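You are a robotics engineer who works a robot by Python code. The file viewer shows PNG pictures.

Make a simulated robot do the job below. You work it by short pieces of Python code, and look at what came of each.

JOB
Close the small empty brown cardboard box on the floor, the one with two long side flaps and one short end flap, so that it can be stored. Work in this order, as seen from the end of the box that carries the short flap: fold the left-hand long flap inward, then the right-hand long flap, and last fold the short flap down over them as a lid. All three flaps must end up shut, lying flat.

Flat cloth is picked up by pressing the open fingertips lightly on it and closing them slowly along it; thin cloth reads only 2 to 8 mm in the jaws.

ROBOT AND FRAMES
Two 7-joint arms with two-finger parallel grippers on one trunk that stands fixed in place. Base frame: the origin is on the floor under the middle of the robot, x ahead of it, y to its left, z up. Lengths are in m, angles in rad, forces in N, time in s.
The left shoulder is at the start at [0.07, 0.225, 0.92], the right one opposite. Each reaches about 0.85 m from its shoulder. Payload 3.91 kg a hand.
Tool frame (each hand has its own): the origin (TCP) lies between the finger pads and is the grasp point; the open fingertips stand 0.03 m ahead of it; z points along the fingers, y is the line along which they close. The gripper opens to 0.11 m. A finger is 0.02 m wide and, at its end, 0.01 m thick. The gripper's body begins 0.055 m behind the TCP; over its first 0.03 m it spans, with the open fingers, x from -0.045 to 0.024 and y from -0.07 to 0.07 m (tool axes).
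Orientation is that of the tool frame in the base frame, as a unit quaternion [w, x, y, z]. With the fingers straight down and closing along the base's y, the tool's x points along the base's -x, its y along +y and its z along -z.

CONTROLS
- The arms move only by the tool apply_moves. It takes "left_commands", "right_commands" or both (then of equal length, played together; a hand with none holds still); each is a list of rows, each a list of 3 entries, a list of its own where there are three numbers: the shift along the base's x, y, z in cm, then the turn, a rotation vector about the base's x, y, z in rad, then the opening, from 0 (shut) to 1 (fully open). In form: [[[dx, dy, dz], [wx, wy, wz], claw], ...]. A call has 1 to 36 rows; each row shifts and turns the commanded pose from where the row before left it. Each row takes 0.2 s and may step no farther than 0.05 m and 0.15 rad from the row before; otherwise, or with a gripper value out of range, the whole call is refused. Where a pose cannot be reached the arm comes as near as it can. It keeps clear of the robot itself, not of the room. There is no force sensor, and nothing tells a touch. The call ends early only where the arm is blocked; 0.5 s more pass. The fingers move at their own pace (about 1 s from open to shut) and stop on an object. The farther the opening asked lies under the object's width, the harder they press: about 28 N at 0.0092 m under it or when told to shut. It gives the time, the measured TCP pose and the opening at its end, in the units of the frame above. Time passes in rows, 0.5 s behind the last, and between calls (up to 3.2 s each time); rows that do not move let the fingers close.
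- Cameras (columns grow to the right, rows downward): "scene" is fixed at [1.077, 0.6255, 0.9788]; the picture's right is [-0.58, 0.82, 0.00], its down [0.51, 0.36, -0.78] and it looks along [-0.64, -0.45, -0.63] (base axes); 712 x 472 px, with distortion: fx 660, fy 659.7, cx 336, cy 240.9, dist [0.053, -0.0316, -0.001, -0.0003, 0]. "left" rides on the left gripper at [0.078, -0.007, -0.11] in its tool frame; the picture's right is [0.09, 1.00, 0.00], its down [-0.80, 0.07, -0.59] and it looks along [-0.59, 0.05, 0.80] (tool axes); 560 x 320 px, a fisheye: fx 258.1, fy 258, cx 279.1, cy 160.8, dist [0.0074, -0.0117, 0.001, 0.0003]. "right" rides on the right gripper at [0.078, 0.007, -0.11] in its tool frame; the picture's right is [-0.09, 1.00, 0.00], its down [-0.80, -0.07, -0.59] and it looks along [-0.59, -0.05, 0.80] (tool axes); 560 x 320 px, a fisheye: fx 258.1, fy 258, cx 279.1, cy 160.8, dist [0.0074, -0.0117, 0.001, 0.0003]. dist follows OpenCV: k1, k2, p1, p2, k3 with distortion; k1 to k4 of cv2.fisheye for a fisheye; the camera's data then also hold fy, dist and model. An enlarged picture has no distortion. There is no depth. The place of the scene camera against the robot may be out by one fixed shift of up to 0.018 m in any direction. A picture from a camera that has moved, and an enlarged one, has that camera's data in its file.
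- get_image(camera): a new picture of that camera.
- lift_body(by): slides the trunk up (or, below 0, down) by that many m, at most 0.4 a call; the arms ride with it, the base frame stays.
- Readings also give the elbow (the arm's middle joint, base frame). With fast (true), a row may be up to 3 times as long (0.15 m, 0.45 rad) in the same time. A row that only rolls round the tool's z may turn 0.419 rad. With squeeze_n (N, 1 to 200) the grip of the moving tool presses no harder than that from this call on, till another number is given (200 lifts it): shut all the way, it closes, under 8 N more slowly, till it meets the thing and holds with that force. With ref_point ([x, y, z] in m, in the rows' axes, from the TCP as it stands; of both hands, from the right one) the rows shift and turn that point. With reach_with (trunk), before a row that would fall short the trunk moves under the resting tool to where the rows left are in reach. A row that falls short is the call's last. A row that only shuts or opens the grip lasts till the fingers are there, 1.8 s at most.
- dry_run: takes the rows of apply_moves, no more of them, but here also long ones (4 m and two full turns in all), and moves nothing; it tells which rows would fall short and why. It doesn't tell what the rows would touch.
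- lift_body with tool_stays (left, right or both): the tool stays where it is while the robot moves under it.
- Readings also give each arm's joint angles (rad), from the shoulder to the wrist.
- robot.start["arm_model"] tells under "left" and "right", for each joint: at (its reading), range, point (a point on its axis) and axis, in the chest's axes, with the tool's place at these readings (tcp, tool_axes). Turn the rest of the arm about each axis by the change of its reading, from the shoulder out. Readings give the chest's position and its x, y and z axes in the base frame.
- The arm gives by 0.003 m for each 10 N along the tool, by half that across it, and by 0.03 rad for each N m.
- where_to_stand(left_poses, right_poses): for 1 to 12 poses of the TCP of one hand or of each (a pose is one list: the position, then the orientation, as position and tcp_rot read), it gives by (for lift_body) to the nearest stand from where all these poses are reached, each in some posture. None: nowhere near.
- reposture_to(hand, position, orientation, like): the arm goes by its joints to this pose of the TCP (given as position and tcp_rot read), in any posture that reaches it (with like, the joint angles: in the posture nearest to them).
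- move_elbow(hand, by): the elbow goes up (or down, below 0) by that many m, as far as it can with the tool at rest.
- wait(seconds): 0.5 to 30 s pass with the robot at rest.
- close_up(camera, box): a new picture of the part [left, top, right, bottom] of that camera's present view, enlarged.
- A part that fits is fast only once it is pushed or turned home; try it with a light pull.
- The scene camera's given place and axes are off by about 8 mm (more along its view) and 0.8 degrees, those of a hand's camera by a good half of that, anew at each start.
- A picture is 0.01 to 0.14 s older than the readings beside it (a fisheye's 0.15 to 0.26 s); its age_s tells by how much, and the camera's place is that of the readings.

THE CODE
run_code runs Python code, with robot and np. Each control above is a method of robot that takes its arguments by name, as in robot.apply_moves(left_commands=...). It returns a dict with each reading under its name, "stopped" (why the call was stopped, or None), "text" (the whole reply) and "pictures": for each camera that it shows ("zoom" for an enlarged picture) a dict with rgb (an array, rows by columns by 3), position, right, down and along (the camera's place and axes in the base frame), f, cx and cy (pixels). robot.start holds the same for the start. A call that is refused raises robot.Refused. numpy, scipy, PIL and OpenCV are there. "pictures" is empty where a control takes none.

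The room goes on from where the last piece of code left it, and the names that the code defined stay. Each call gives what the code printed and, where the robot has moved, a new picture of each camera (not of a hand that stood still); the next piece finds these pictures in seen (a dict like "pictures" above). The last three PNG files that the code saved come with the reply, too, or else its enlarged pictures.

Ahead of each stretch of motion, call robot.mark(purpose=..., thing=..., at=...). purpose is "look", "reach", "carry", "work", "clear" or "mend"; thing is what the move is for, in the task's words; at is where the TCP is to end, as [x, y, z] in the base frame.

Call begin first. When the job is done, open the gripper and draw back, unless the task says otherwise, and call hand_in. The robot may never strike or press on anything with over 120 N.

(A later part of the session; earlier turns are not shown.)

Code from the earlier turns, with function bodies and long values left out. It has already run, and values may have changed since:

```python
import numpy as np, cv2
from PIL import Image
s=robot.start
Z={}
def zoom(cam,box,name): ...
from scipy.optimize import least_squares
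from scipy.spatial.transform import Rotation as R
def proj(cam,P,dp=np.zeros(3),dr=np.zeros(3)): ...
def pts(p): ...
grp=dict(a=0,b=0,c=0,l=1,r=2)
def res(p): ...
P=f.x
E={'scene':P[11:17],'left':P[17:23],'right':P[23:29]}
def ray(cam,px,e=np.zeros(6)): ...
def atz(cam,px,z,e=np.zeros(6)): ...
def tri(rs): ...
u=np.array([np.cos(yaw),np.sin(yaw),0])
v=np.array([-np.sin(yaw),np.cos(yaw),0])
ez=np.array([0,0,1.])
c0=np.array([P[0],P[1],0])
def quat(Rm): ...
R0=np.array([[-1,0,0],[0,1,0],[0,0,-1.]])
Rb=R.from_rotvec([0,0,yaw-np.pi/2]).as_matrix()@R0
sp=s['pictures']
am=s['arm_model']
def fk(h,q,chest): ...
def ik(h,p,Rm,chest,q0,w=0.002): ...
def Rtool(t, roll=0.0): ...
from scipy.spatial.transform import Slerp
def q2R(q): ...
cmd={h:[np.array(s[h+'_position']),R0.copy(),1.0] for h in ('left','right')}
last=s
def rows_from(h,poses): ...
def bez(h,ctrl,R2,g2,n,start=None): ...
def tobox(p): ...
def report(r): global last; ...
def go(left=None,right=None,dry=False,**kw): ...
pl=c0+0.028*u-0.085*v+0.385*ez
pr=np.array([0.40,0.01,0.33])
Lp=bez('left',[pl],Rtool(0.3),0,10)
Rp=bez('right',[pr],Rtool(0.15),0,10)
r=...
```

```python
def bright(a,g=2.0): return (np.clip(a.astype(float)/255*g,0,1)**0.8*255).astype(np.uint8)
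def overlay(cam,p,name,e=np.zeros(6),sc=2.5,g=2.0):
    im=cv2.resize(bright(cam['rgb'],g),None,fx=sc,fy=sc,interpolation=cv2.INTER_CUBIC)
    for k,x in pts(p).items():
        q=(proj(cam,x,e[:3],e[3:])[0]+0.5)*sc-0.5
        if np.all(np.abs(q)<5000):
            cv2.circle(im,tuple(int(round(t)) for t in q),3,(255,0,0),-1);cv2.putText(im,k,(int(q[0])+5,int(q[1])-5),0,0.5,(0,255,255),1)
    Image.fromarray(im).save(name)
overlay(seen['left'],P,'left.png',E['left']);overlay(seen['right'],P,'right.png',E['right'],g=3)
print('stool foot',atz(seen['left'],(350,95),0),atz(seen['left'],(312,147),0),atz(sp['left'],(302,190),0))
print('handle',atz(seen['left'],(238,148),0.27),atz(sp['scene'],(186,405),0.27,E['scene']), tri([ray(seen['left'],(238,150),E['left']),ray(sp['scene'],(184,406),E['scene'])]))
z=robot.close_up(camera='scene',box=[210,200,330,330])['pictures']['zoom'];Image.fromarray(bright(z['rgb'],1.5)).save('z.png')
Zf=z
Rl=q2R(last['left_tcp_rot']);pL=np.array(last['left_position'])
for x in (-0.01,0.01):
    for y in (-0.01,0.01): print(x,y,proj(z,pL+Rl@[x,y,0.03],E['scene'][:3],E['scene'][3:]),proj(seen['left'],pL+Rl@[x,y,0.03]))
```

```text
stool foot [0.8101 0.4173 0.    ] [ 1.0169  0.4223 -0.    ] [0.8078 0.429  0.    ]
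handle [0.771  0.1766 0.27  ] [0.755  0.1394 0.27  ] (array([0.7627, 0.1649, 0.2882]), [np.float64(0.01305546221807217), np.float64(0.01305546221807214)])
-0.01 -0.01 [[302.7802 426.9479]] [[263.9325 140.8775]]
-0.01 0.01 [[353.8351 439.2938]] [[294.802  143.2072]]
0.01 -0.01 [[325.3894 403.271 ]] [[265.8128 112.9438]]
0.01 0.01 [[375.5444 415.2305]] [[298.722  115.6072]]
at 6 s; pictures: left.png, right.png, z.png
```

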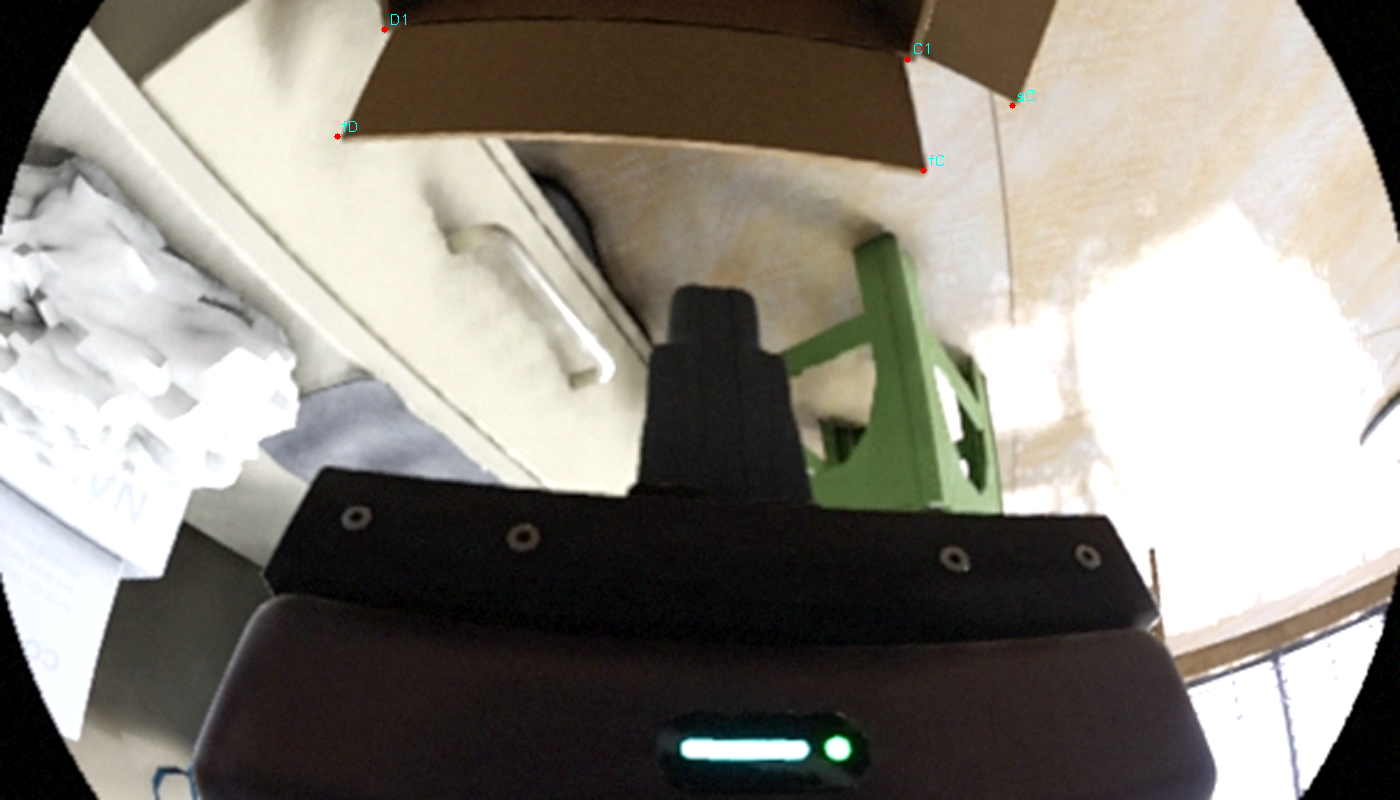

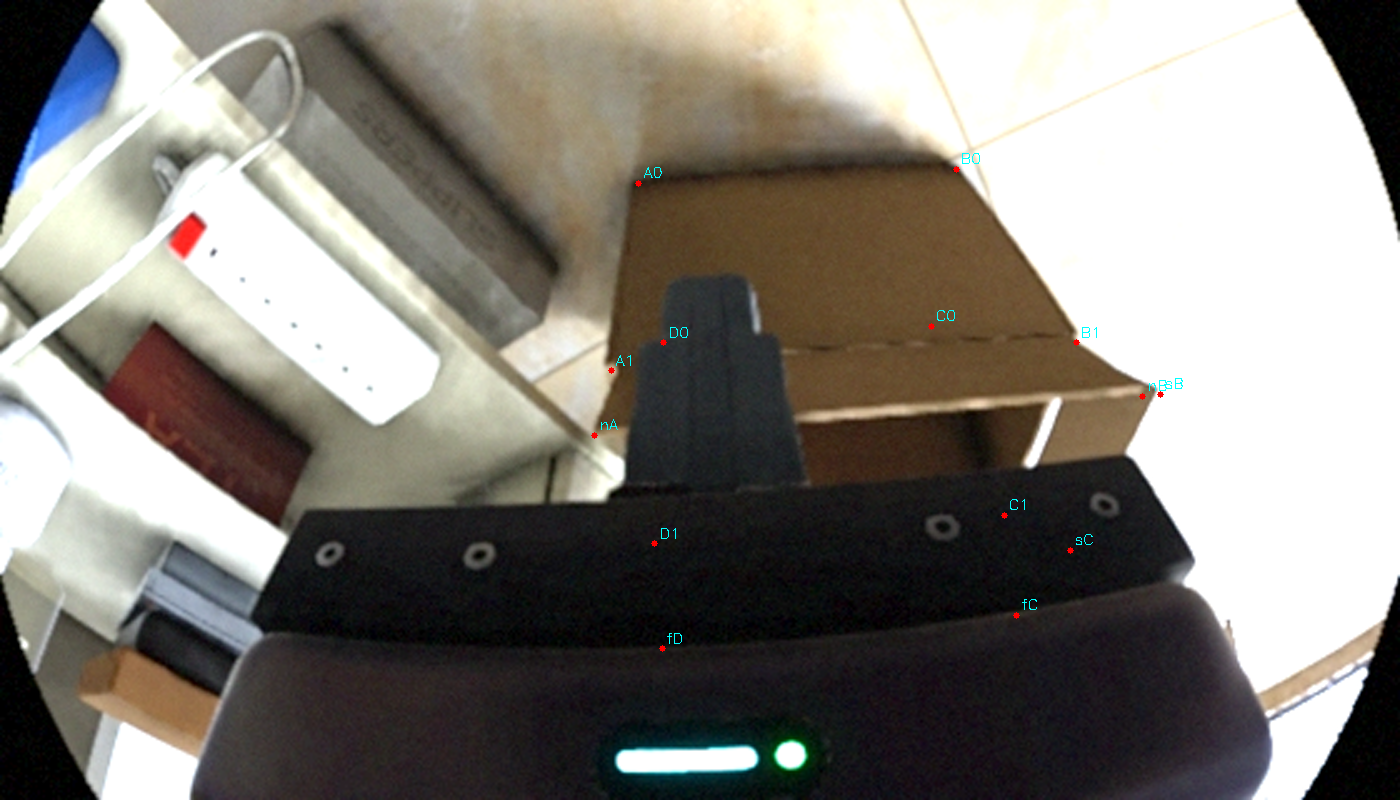

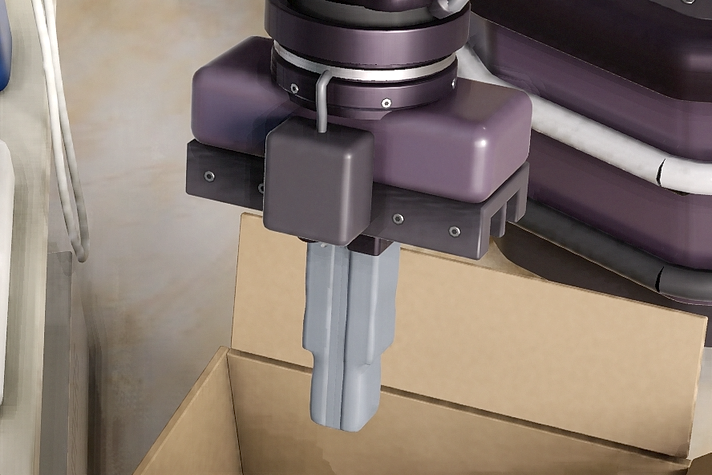

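```python
Z['l2']=seen['left'];Z['r2']=seen['right'];Z['f']=Zf
grp.update(l2=1,r2=2,f=0)
def un(x,y,sc=2.5): return ((x+.5)/sc-.5,(y+.5)/sc-.5)
obs2=[('l2','fD')+un(342,138),('l2','fC')+un(926,172),('l2','sC')+un(1016,101),('l2','D1')+un(386,29),('l2','C1')+un(912,60),
('r2','A0')+un(632,182),('r2','B0')+un(953,166),('r2','B1')+un(1079,338),('r2','A1')+un(607,364),('r2','nA')+un(595,434),('r2','nB')+un(1146,388),('r2','sB')+un(1157,388)]
tips=[((-0.009,-0.009),(311,420)),((-0.009,0.009),(358,433)),((0.009,0.009),(379,412))]
def res2(p):
    d=pts(p);r=list(res(p))
    for c,n,x,y in obs2:
        e=p[11+6*grp[c]:17+6*grp[c]];r+=list((proj(Z[c],d[n],e[:3],e[3:])[0]-[x,y])/1.2)
    for (x,y),px in tips: r+=list((proj(Zf,pL+Rl@[x,y,0.03],p[11:14],p[14:17])[0]-px)/5)
    return np.array(r)
f=least_squares(res2,P);P=f.x;print(P[:11],np.degrees(P[[2,8,9,10]]));print(P[11:].reshape(3,6));print(f.fun[-30:])
E={'scene':P[11:17],'left':P[17:23],'right':P[23:29]}
yaw=P[2];u=np.array([np.cos(yaw),np.sin(yaw),0]);v=np.array([-np.sin(yaw),np.cos(yaw),0]);c0=np.array([P[0],P[1],0]);L,W,H=P[3:6]
def far_pose(phi,r,t,uu=0.028,off=0.003):
    phi=np.radians(phi);hinge=c0+uu*u-(W/2-0.0015)*v+H*ez
    d=np.sin(phi)*v+np.cos(phi)*ez;n=-np.cos(phi)*v+np.sin(phi)*ez
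    Rm=Rtool(t);return (hinge+r*d+off*n-Rm@[0.009,0,0.029],Rm,0)
pre=far_pose(-36,0.060,0.3);print(tobox(pre[0]))
path=bez('left',[pre[0]+0.05*ez,pre[0]],pre[1],0,6)+[far_pose(a,0.054,0.3) for a in (-25,-10,5,20,35)]
go(path,dry=True)
```

```text
[0.5517 0.123  1.8625 0.2333 0.1505 0.1999 0.069  0.0497 0.3921 0.3169 0.8684] [106.7157  22.4637  18.1583  49.7549]
[[ 0.0104 -0.0047 -0.0031 -0.0098  0.007   0.004 ]
 [-0.0002 -0.0022 -0.0008  0.0029  0.0004  0.001 ]
 [ 0.0044  0.0009 -0.0024 -0.001   0.0038 -0.0019]]
[-0.7391 -0.0001  0.2371 -0.1166 -0.5896  0.9854  0.1189 -0.0545 -0.4898 -0.6255  1.7426  0.0996  0.6521  0.483  -0.8671  0.3859  0.7821  1.3969
 -0.7924 -0.4817 -0.6314  1.4207  1.103   0.6586 -0.0976  0.5789 -0.2953  0.2072 -0.5915  0.116 ]
[ 0.028  -0.1115  0.277 ]
DRY every row is in reach
at 6 s; pictures: scene
```

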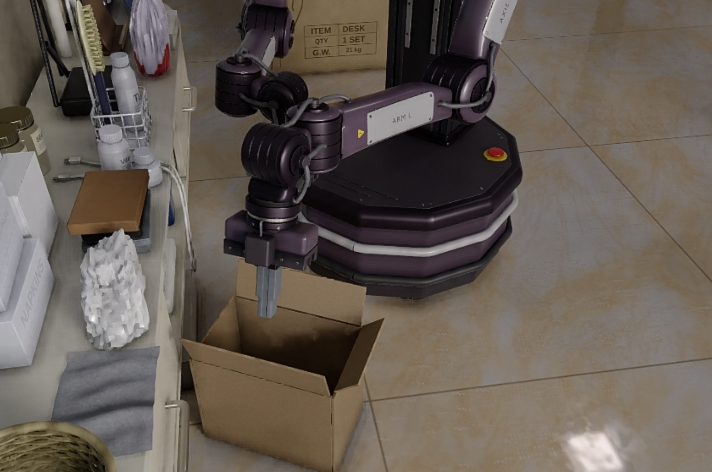

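```python
robot.mark(purpose='reach',thing='left-hand long flap of the box',at=[float(x) for x in pre[0]])
r=robot.lift_body(by=-0.055)
for h in cmd: cmd[h][0]=cmd[h][0]-0.055*ez
report(r)
if not r['stopped']:
    p1=bez('left',[pre[0]+0.04*ez,pre[0]],pre[1],0,4)
    r=go(p1)
if r and not r['stopped']:
    p2=[far_pose(a,0.054,0.3) for a in (-26,-16,-5,7,19,30,40)]
    robot.mark(purpose='work',thing='left-hand long flap of the box',at=[float(x) for x in p2[-1][0]])
    r=go(p2)
    z=robot.close_up(camera='scene',box=[160,240,400,472])['pictures']['zoom']
    overlay(z,P,'z.png',E['scene'],sc=1.8,g=1.4)
```

```text
stopped None clock 7.1 chest [0.0028, -0.0002, 0.7424]
left [0.6245 0.1772 0.3314] box [ 0.031  -0.0853  0.3314] err [-0.0001  0.0023  0.0014] [0.0019 0.0019 0.0043] 0.0 [0.45, 0.016, -0.251, 1.283, 0.25, -1.454, 0.278] [0.2177, 0.2236, 0.481]
right [0.3973 0.0075 0.2749] box [-0.0662  0.1811  0.2749] err [-0.0027 -0.0025 -0.0001] [-0.0035 -0.0023  0.0013] 0.0 [0.213, 0.016, -0.552, 1.531, -1.377, -1.487, 1.637] [0.1487, -0.2223, 0.4539]
stopped None clock 8.3 chest [0.003, -0.0002, 0.7423]
left [0.6489 0.181  0.2788] box [ 0.0276 -0.1098  0.2788] err [-0.0015 -0.0008  0.0018] [-0.001   0.0077  0.0018] 0.0 [0.534, -0.026, -0.195, 1.005, 0.208, -1.264, 0.279] [0.2392, 0.2135, 0.4947]
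right [0.3974 0.0073 0.2747] box [-0.0664  0.181   0.2747] err [-0.0026 -0.0027 -0.0003] [-0.0035 -0.0023  0.0013] 0.0 [0.213, 0.017, -0.553, 1.531, -1.375, -1.487, 1.637] [0.1468, -0.2202, 0.4538]
stopped None clock 10.0 chest [0.0027, -0.0002, 0.7424]
left [0.583  0.1647 0.2738] box [ 0.031  -0.042   0.2738] err [-0.0003  0.003   0.0002] [0.0012 0.0037 0.0043] 0.0 [0.302, 0.017, -0.295, 1.325, 0.286, -1.351, 0.297] [0.179, 0.2222, 0.4609]
right [0.3974 0.0073 0.2746] box [-0.0664  0.181   0.2746] err [-0.0026 -0.0027 -0.0004] [-0.0035 -0.0023  0.0013] 0.0 [0.213, 0.017, -0.553, 1.531, -1.375, -1.485, 1.637] [0.1468, -0.2202, 0.4538]
at 10 s; pictures: scene, right, left, z.png
```

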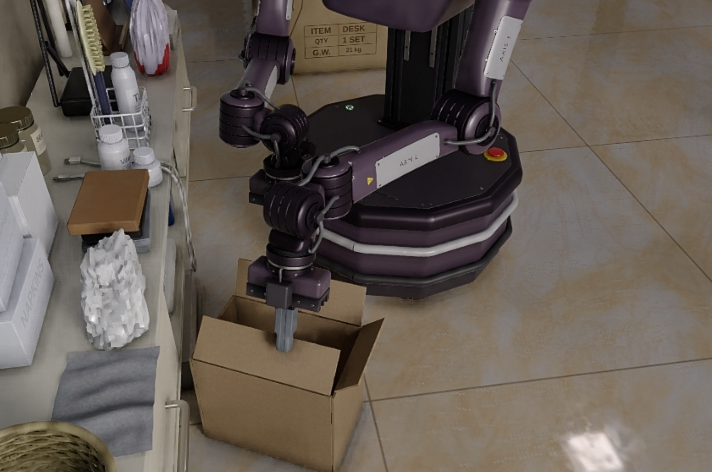

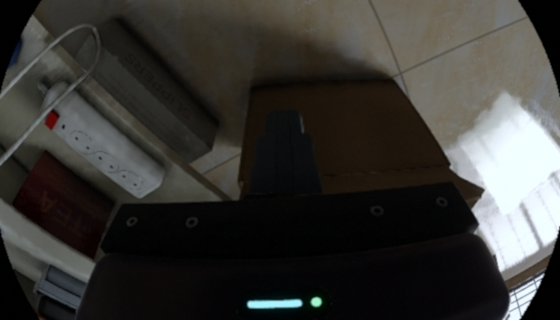

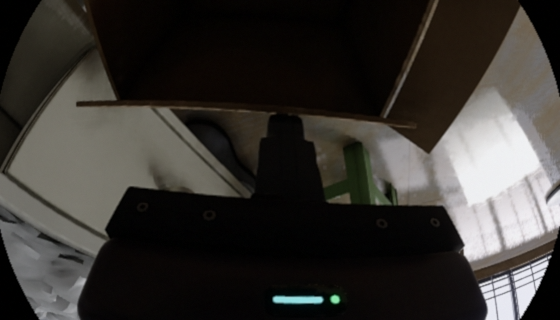

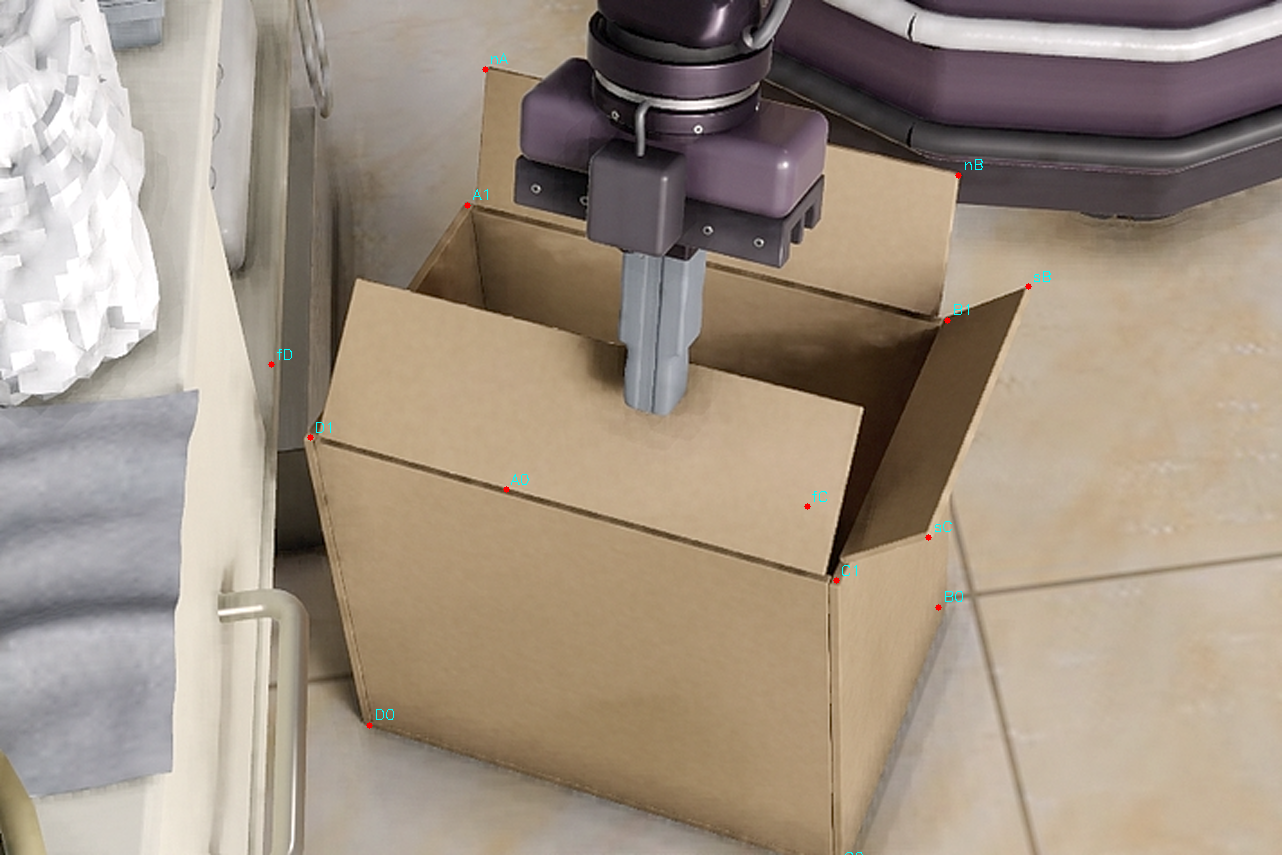

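```python
def flapang(cam,e,which,ob):
    i={'n':8,'f':9,'s':10}[which]
    def r(a):
        p=P.copy();p[i]=-a[0];d=pts(p);return np.concatenate([proj(cam,d[n],e[:3],e[3:])[0]-px for n,px in ob])
    f=least_squares(r,[1.0]);return np.degrees(f.x[0]),f.fun
print(flapang(z,E['scene'],'f',[('fD',un(356,279,1.8)),('fC',un(863,408,1.8))]))
print(flapang(seen['left'],E['left'],'f',[('fD',(77,103)),('fC',(416,126))]))
p3=[far_pose(a,0.054,t) for a,t in ((49,0.28),(59,0.25),(68,0.22),(76,0.19),(82,0.17),(86,0.16))]
robot.mark(purpose='work',thing='left-hand long flap of the box',at=[float(x) for x in p3[-1][0]])
r=go(p3)
def look(an=None,af=None,as_=None,box=[170,265,400,425]):
    global z
    z=robot.close_up(camera='scene',box=box)['pictures']['zoom'];p=P.copy()
    for i,a in ((8,an),(9,af),(10,as_)):
        if a is not None:p[i]=-np.radians(a)
    overlay(z,p,'z.png',E['scene'],sc=1.8,g=1.4);return p
p=look(af=90)
```

```text
(np.float64(40.675990085725225), array([-0.8042, -1.7241,  0.27  , -2.2241]))
(np.float64(41.979230596015434), array([-4.4994,  1.6622,  1.7134, -1.4604]))
stopped None clock 11.5 chest [0.0028, -0.0002, 0.7423]
left [0.567  0.1597 0.2378] box [ 0.0308 -0.0252  0.2378] err [0.     0.0029 0.0011] [ 0.0024  0.0024 -0.0002] 0.0 [0.328, -0.038, -0.22, 1.19, 0.241, -1.375, 0.274] [0.1884, 0.2104, 0.4654]
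right [0.3974 0.0073 0.2746] box [-0.0664  0.181   0.2746] err [-0.0026 -0.0027 -0.0004] [-0.0035 -0.0023  0.0013] 0.0 [0.213, 0.017, -0.553, 1.531, -1.375, -1.485, 1.637] [0.1468, -0.2202, 0.4538]
at 12 s; pictures: scene, left, z.png
```

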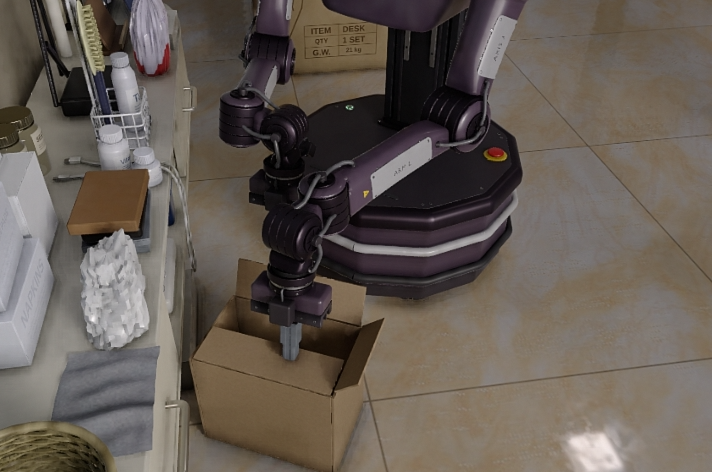

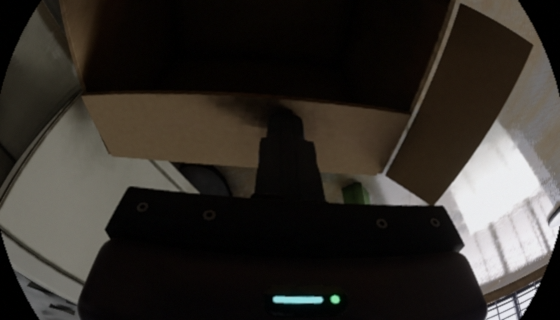

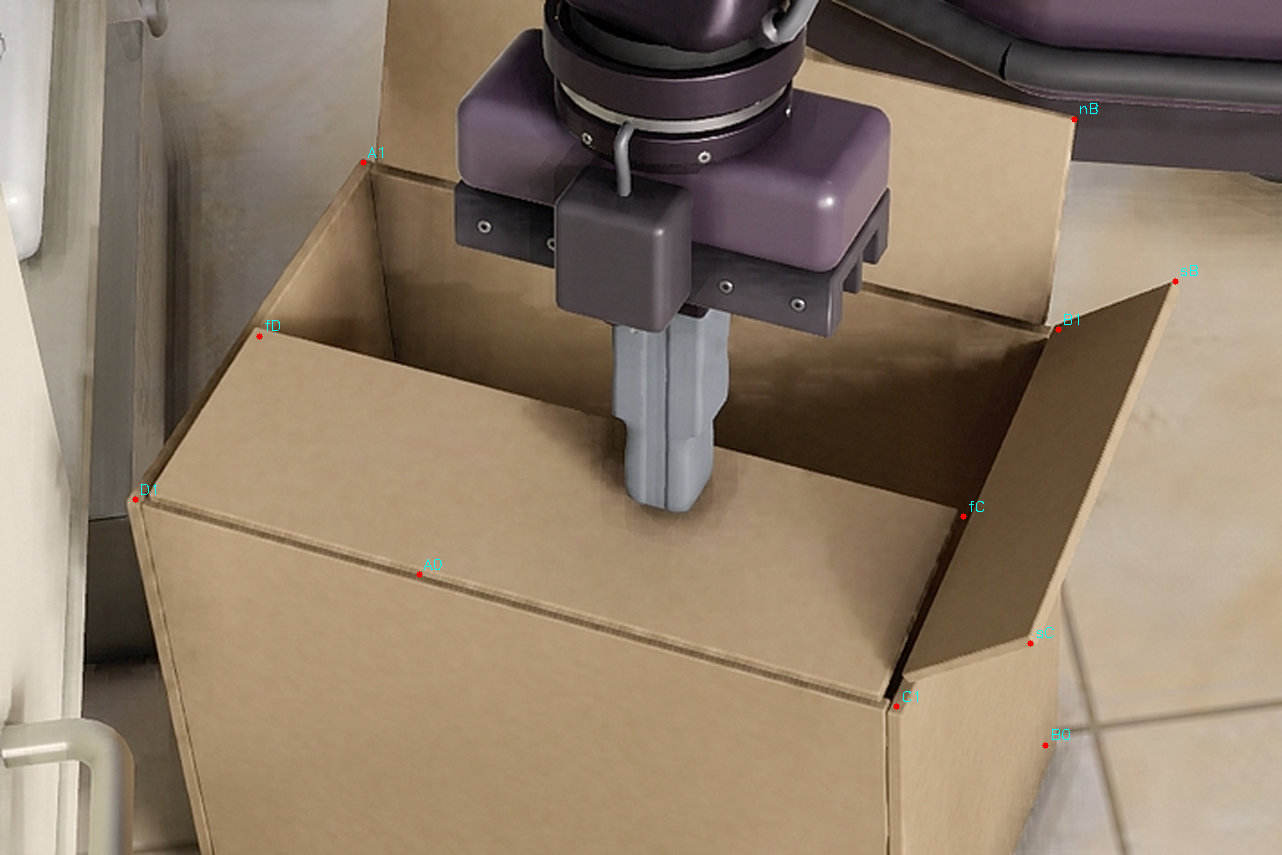

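```python
def onplane(cam,px,e,n,d):
    o,dd=ray(cam,px,e);t=(d-(o-c0)@n)/(dd@n);return tobox(o+t*dd)
for nm,px,uu in (('hinge D',(152,494),-L/2+0.005),('tip D',(256,327),-L/2+0.005),('hinge C',(880,696),L/2-0.005),('tip C',(957,509),L/2-0.005)):
    print(nm,onplane(z,un(*px,1.8),E['scene'],u,uu))
zoom('scene',[180,295,260,375],'a');zoom('left',[50,50,170,170],'l')
Image.fromarray(bright(Z['l']['rgb'],3)).save('l.png');Image.fromarray(cv2.resize(bright(Z['a']['rgb'],1.5),None,fx=1.6,fy=1.6,interpolation=cv2.INTER_CUBIC)).save('a.png')
```

```text
hinge D [-0.1117 -0.0737  0.2022]
tip D [-0.1117 -0.0073  0.2064]
hinge C [ 0.1117 -0.0744  0.2012]
tip C [ 0.1117 -0.0074  0.2053]
a {'position': array([1.077 , 0.6255, 0.9788]), 'right': array([-0.578 ,  0.8161,  0.    ]), 'down': array([ 0.5124,  0.3629, -0.7783]), 'along': array([-0.6351, -0.4498, -0.6279]), 'f': 3923.6, 'cx': 1043.3, 'cy': -321.2, 'age_s': 0.051, 'rgb': (475, 712, 3)}
l {'position': array([0.4782, 0.1241, 0.3343]), 'right': array([-0.3686,  0.9295, -0.0098]), 'down': array([0.6482, 0.2646, 0.7141]), 'along': array([ 0.6664,  0.2568, -0.7   ]), 'f': 610.1, 'cx': 834.2, 'cy': 466.5, 'age_s': 0.181, 'rgb': (560, 560, 3)}
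at 12 s; pictures: l.png, a.png
```

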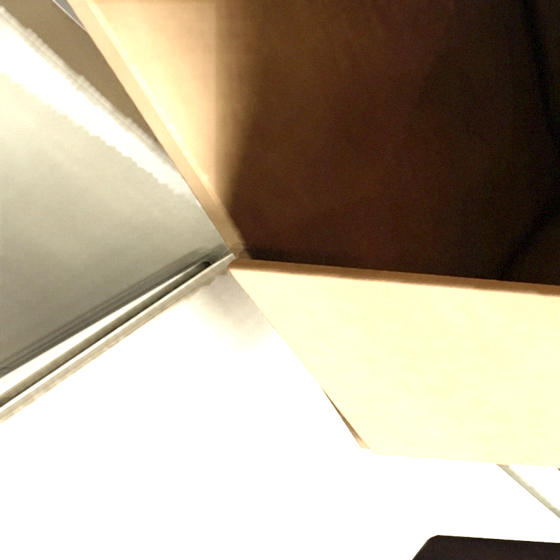

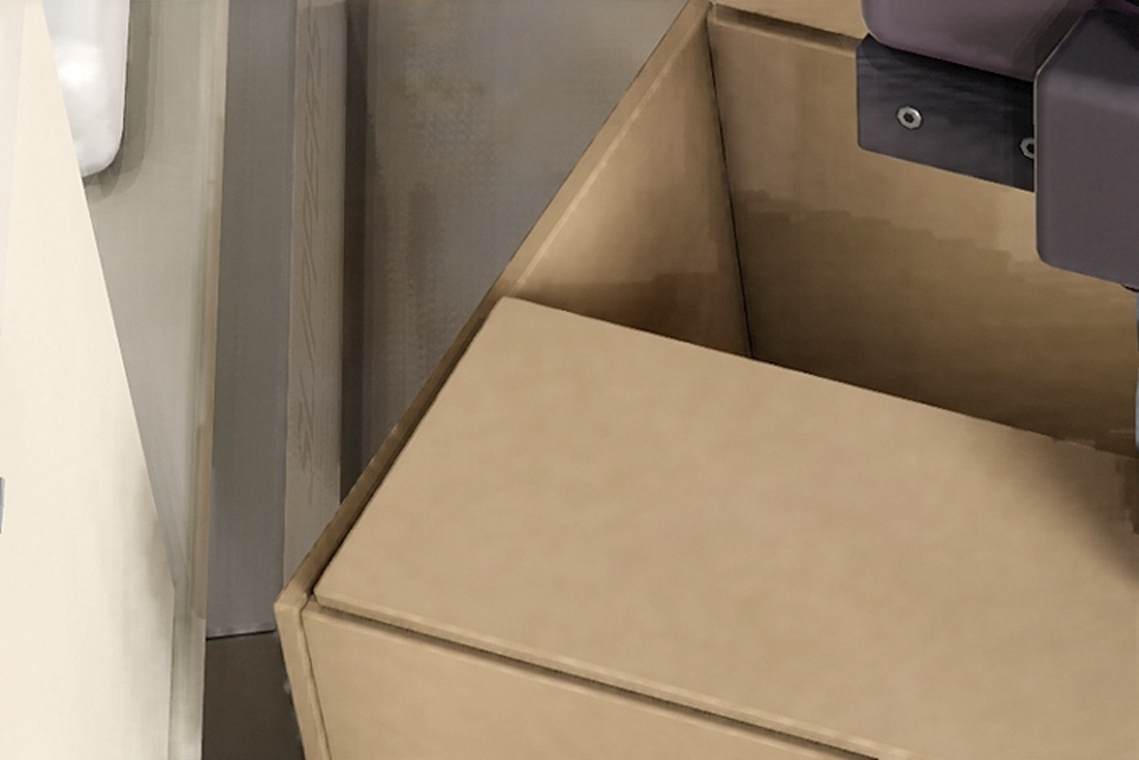

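```python
p4=[far_pose(89,0.054,0.16),far_pose(90.5,0.054,0.16)]
robot.mark(purpose='work',thing='left-hand long flap of the box',at=[float(x) for x in p4[-1][0]])
r=go(p4)
za=zoom('scene',[180,295,260,375],'a')
tgt=c0+0.045*u-0.022*v+0.275*ez
robot.mark(purpose='clear',thing='left-hand long flap of the box',at=[float(x) for x in tgt])
r=go(bez('left',[cmd['left'][0]+0.02*ez,tgt],Rtool(0.15),0,3))
p=look(af=90)
Image.fromarray(cv2.resize(bright(za['rgb'],1.5),None,fx=1.6,fy=1.6,interpolation=cv2.INTER_CUBIC)).save('a.png')
```

```text
stopped None clock 12.0 chest [0.0026, -0.0003, 0.7424]
left [0.5675 0.1589 0.2349] box [ 0.0299 -0.0255  0.2349] err [0.0009 0.0022 0.0024] [ 0.0024  0.0024 -0.0002] 0.0 [0.328, -0.04, -0.222, 1.183, 0.241, -1.365, 0.276] [0.1884, 0.2104, 0.4654]
right [0.3973 0.0073 0.2747] box [-0.0664  0.1811  0.2747] err [-0.0027 -0.0027 -0.0003] [-0.0035 -0.0023  0.0013] 0.0 [0.213, 0.017, -0.553, 1.531, -1.375, -1.485, 1.637] [0.1468, -0.2202, 0.4538]
a {'position': array([1.077 , 0.6255, 0.9788]), 'right': array([-0.578 ,  0.8161,  0.    ]), 'down': array([ 0.5124,  0.3629, -0.7783]), 'along': array([-0.6351, -0.4498, -0.6279]), 'f': 3923.6, 'cx': 1043.3, 'cy': -321.2, 'age_s': 0.049, 'rgb': (475, 712, 3)}
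stopped None clock 13.1 chest [0.0027, -0.0002, 0.7423]
left [0.5585 0.1747 0.2742] box [ 0.0476 -0.0214  0.2742] err [-0.0013  0.0023 -0.0008] [-0.0017  0.0001 -0.0028] 0.0 [0.295, -0.005, -0.206, 1.344, 0.241, -1.494, 0.25] [0.1755, 0.2184, 0.4609]
right [0.3974 0.0073 0.2745] box [-0.0664  0.181   0.2745] err [-0.0026 -0.0027 -0.0005] [-0.0035 -0.0023  0.0013] 0.0 [0.215, 0.017, -0.553, 1.531, -1.375, -1.485, 1.637] [0.1468, -0.2202, 0.4538]
at 13 s; pictures: scene, left, z.png, a.png
```

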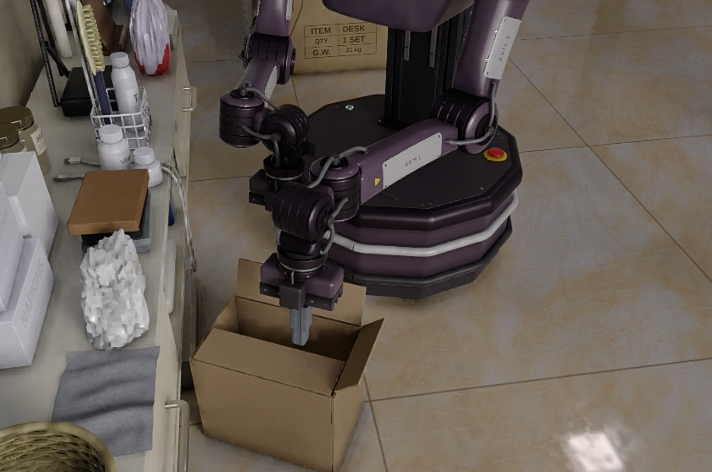

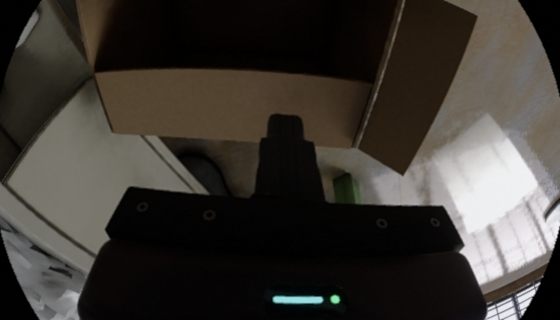

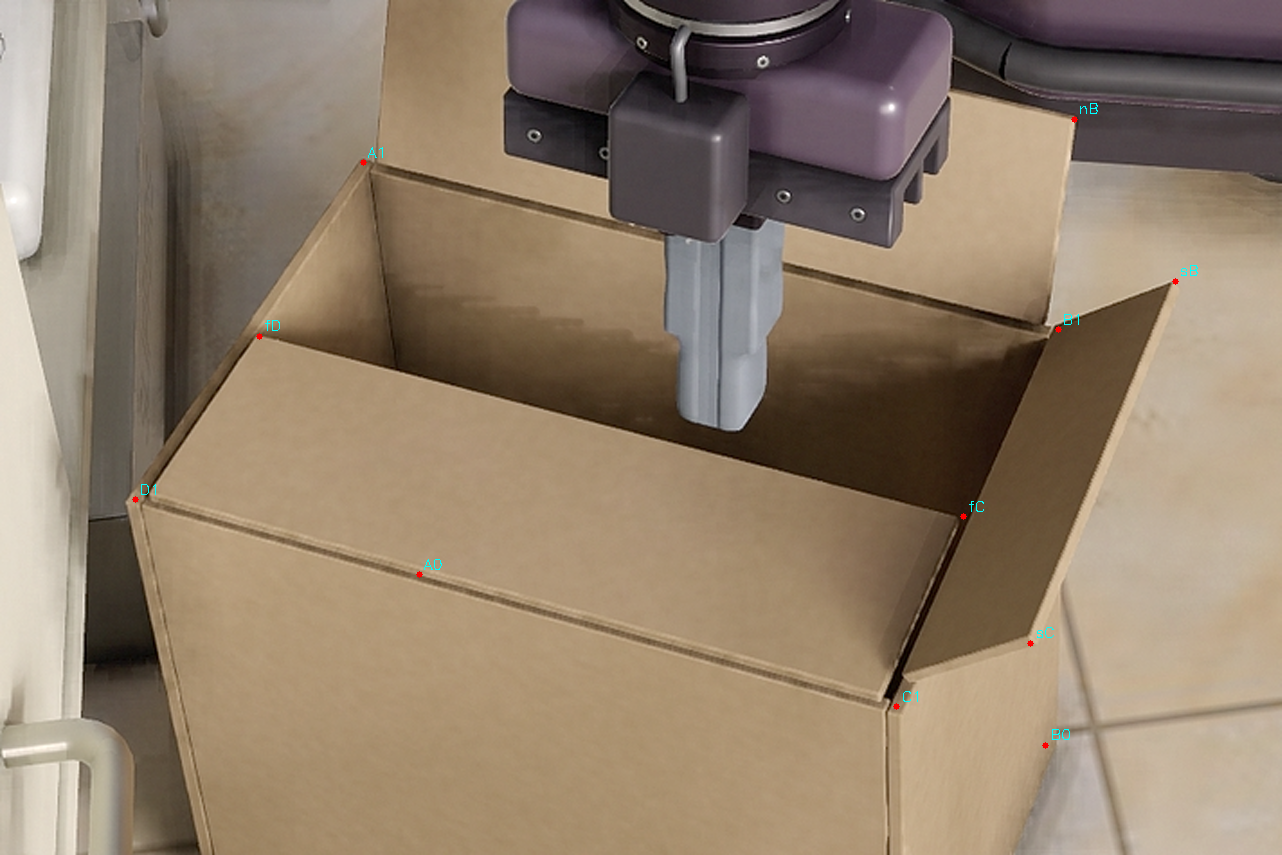

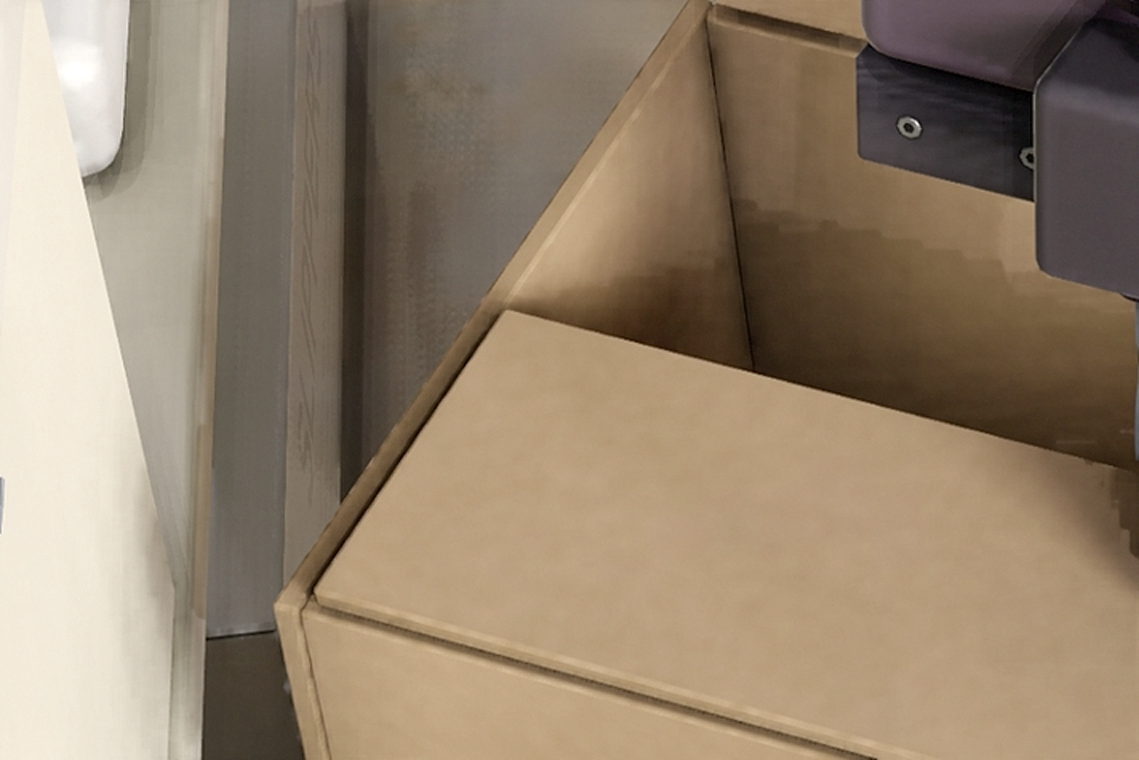

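```python
cmd['left'][0]=cmd['left'][0]+np.array([0,0.0024,0.0008]);cmd['right'][0]=cmd['right'][0]+np.array([-0.0027,-0.0026,-0.0005])
def near_pose(phi,r,t,uu=-0.02,off=0.003):
    phi=np.radians(phi);hinge=c0+uu*u+(W/2-0.0015)*v+H*ez
    d=-np.sin(phi)*v+np.cos(phi)*ez;n=np.cos(phi)*v+np.sin(phi)*ez
    Rm=Rtool(t);return (hinge+r*d+off*n-Rm@[-0.009,0,0.029],Rm,0)
def short_pose(phi,r,roll,off=0.003,t=0.05):
    phi=np.radians(phi);hinge=c0+(L/2-0.0015)*u+(H+0.004)*ez
    d=-np.sin(phi)*u+np.cos(phi)*ez;n=np.cos(phi)*u+np.sin(phi)*ez
    Rm=Rtool(t,roll);return (hinge+r*d+off*n-Rm@[0,-0.009,0.029],Rm,0)
preS=short_pose(-52,0.046,0.5,off=0.016);print('preS',tobox(preS[0]),tobox(preS[0]+preS[1]@[0,-0.009,0.029]))
preN=near_pose(-36,0.058,0.15);print('preN',tobox(preN[0]))
Lp=bez('left',[c0+0.09*u-0.01*v+0.31*ez,c0+0.21*u+0.32*ez,preS[0]],preS[1],0,9)
for q in Lp: print(tobox(q[0]+q[1]@[0,-0.009,0.029]))
Rp=bez('right',[preN[0]+0.03*v,preN[0]],preN[1],0,9)
fold=[near_pose(a,0.054,t) for a,t in ((-27,.15),(-16,.14),(-4,.13),(9,.11),(22,.09),(35,.07),(48,.05),(60,.03),(71,.01),(79,0),(84,0))]
go(Lp+[Lp[-1]]*len(fold),Rp+fold,dry=True)
```

```text
preS [0.183  0.0014 0.2407] [0.1613 0.     0.2196]
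preN [-0.02    0.1235  0.2724]
[ 0.0466 -0.0244  0.2538]
[ 0.0623 -0.0205  0.2625]
[ 0.0852 -0.016   0.2706]
[ 0.1121 -0.0114  0.275 ]
[ 0.1377 -0.0073  0.2734]
[ 0.1565 -0.004   0.2647]
[ 0.1654 -0.0018  0.2501]
[ 0.1654 -0.0006  0.2333]
[0.1613 0.     0.2196]
DRY right hand would fall short: row 17, 18, 19 (row 17: the arm would meet the robot's body; short by 0.012 m and 0.017 rad; no clear posture reaches the last pose from here; it does with the tool turned by [0.227, -0.122, 0.0] rad about the base axes; with reach_with the robot looks for a place from which the rows are in reach)
at 13 s; pictures: scene
```

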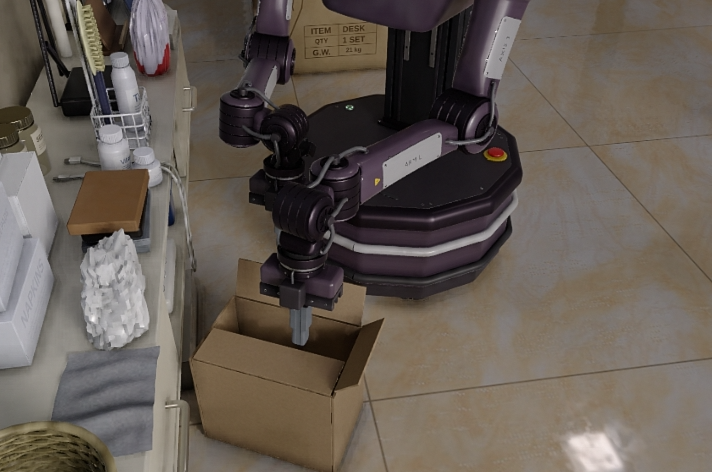

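```python
Lp=bez('left',[c0+0.09*u-0.01*v+0.305*ez,c0+0.22*u+0.315*ez,preS[0]],preS[1],0,9)
robot.mark(purpose='reach',thing='right-hand long flap of the box (right hand); left hand goes outside the short flap',at=[float(x) for x in preN[0]])
r=go(Lp,Rp)
if r and not r['stopped']:
    robot.mark(purpose='work',thing='right-hand long flap of the box',at=[float(x) for x in fold[-1][0]])
    r=go(right=fold)
p=look(af=90,an=90)
```

```text
stopped None clock 16.5 chest [0.0022, 0.0009, 0.7419]
left [0.498  0.2961 0.2405] box [0.1813 0.0016 0.2405] err [ 0.0003 -0.0017 -0.0002] [ 0.0002  0.002  -0.0012] 0.0 [0.419, -0.126, 0.993, 1.171, -1.197, -1.546, 0.611] [0.2034, 0.2059, 0.4729]
right [0.4388 0.0694 0.2738] box [-0.0188  0.1235  0.2738] err [-0.0003  0.0011  0.0014] [-0.0037 -0.0024  0.0013] 0.0 [0.4, -0.073, -0.696, 1.286, -1.087, -1.415, 1.489] [0.1992, -0.1881, 0.4736]
DRY right hand would fall short: row 8, 9, 10 (row 8: the arm would meet the robot's body; short by 0.011 m and 0.017 rad; the last pose is in reach with the trunk moved by -0.1 m; with reach_with the robot looks for a place from which the rows are in reach)
at 17 s; pictures: scene, right, left, z.png
```

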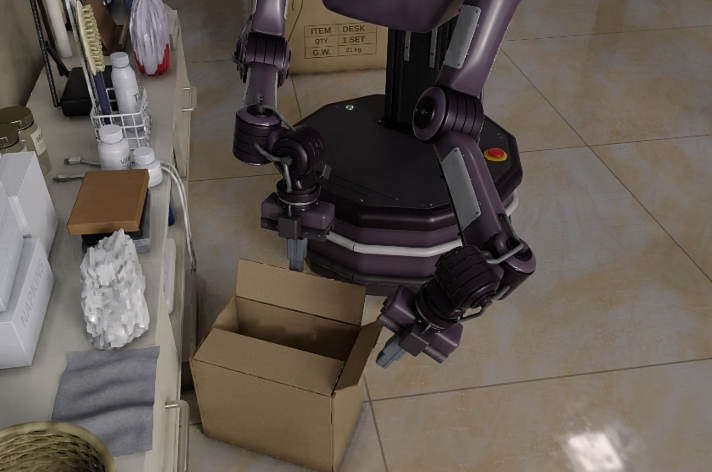

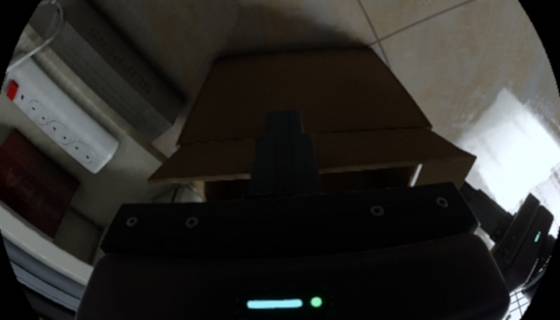

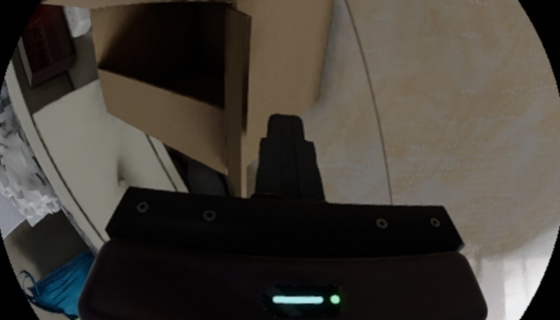

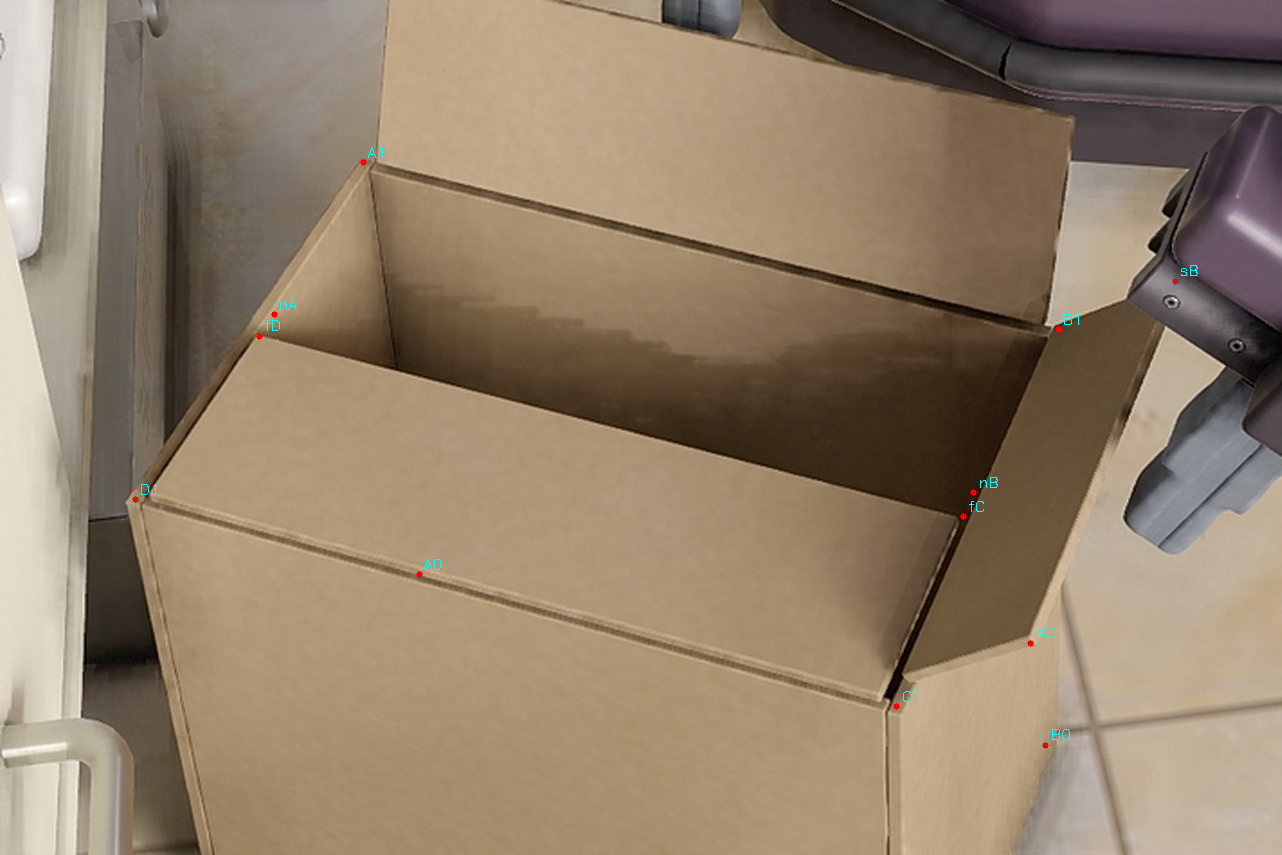

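```python
def near_pose(phi,r,t,uu=-0.02,roll=0,off=0.003):
    phi=np.radians(phi);hinge=c0+uu*u+(W/2-0.0015)*v+H*ez
    d=-np.sin(phi)*v+np.cos(phi)*ez;n=np.cos(phi)*v+np.sin(phi)*ez
    Rm=Rtool(t,roll)
    cs=[Rm@[x,y,0.029] for x in (-0.009,0.009) for y in (-0.008,0.008)]
    ref=Rm@[-0.009,0,0.029];dep=max((ref-c)@n for c in cs)
    return (hinge+r*d+(off+dep)*n-ref,Rm,0)
angs=(-27,-16,-4,9,22,35,48,60,71,79,85,90)
for t1,ro in ((0.15,0),(0.1,-0.1),(0.15,-0.1),(0.1,-0.2),(0.2,-0.2)):
    fold=[near_pose(a,0.056,0.15+(t1-0.15)*min(1,(i+1)/8),-0.02,ro*min(1,(i+1)/8)) for i,a in enumerate(angs)]
    print(t1,ro,end=' ');go(right=fold,dry=True)
```

```text
0.15 0 DRY every row is in reach
0.1 -0.1 DRY every row is in reach
0.15 -0.1 DRY every row is in reach
0.1 -0.2 DRY every row is in reach
0.2 -0.2 DRY every row is in reach
at 17 s; pictures: scene
```

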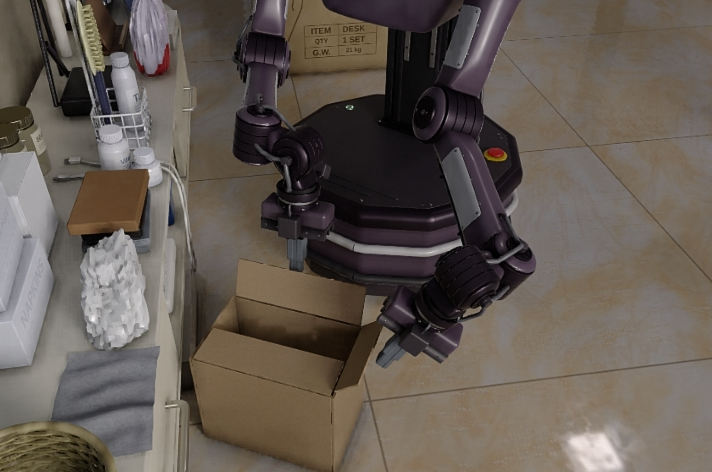

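```python
angs=(-27,-16,-4,9,22,35,48,60,71,79,84)
fold=[near_pose(a,0.056,0.15,-0.02,-0.05*min(1,(i+1)/8)) for i,a in enumerate(angs)]
robot.mark(purpose='work',thing='right-hand long flap of the box',at=[float(x) for x in fold[-1][0]])
r=go(right=fold)
p=look(af=90,an=90)
za=zoom('scene',[180,285,260,365],'a');Image.fromarray(cv2.resize(bright(za['rgb'],1.5),None,fx=1.6,fy=1.6,interpolation=cv2.INTER_CUBIC)).save('a.png')
```

```text
stopped None clock 19.1 chest [0.0025, 0.001, 0.7419]
left [0.4979 0.296  0.2404] box [0.1812 0.0017 0.2404] err [ 0.0002 -0.0018 -0.0003] [ 0.0002  0.002  -0.0012] 0.0 [0.417, -0.127, 0.993, 1.175, -1.197, -1.546, 0.611] [0.2003, 0.2016, 0.4732]
right [0.5278 0.0933 0.2366] box [-0.0215  0.0314  0.2366] err [ 0.0004 -0.0001 -0.0006] [-0.0029 -0.0037  0.003 ] 0.0 [0.698, -0.183, -0.785, 0.737, -0.766, -1.077, 1.204] [0.27, -0.1571, 0.5323]
a {'position': array([1.077 , 0.6255, 0.9788]), 'right': array([-0.578 ,  0.8161,  0.    ]), 'down': array([ 0.5124,  0.3629, -0.7783]), 'along': array([-0.6351, -0.4498, -0.6279]), 'f': 3923.6, 'cx': 1043.5, 'cy': -262.0, 'age_s': 0.028, 'rgb': (475, 712, 3)}
at 19 s; pictures: scene, right, z.png, a.png
```

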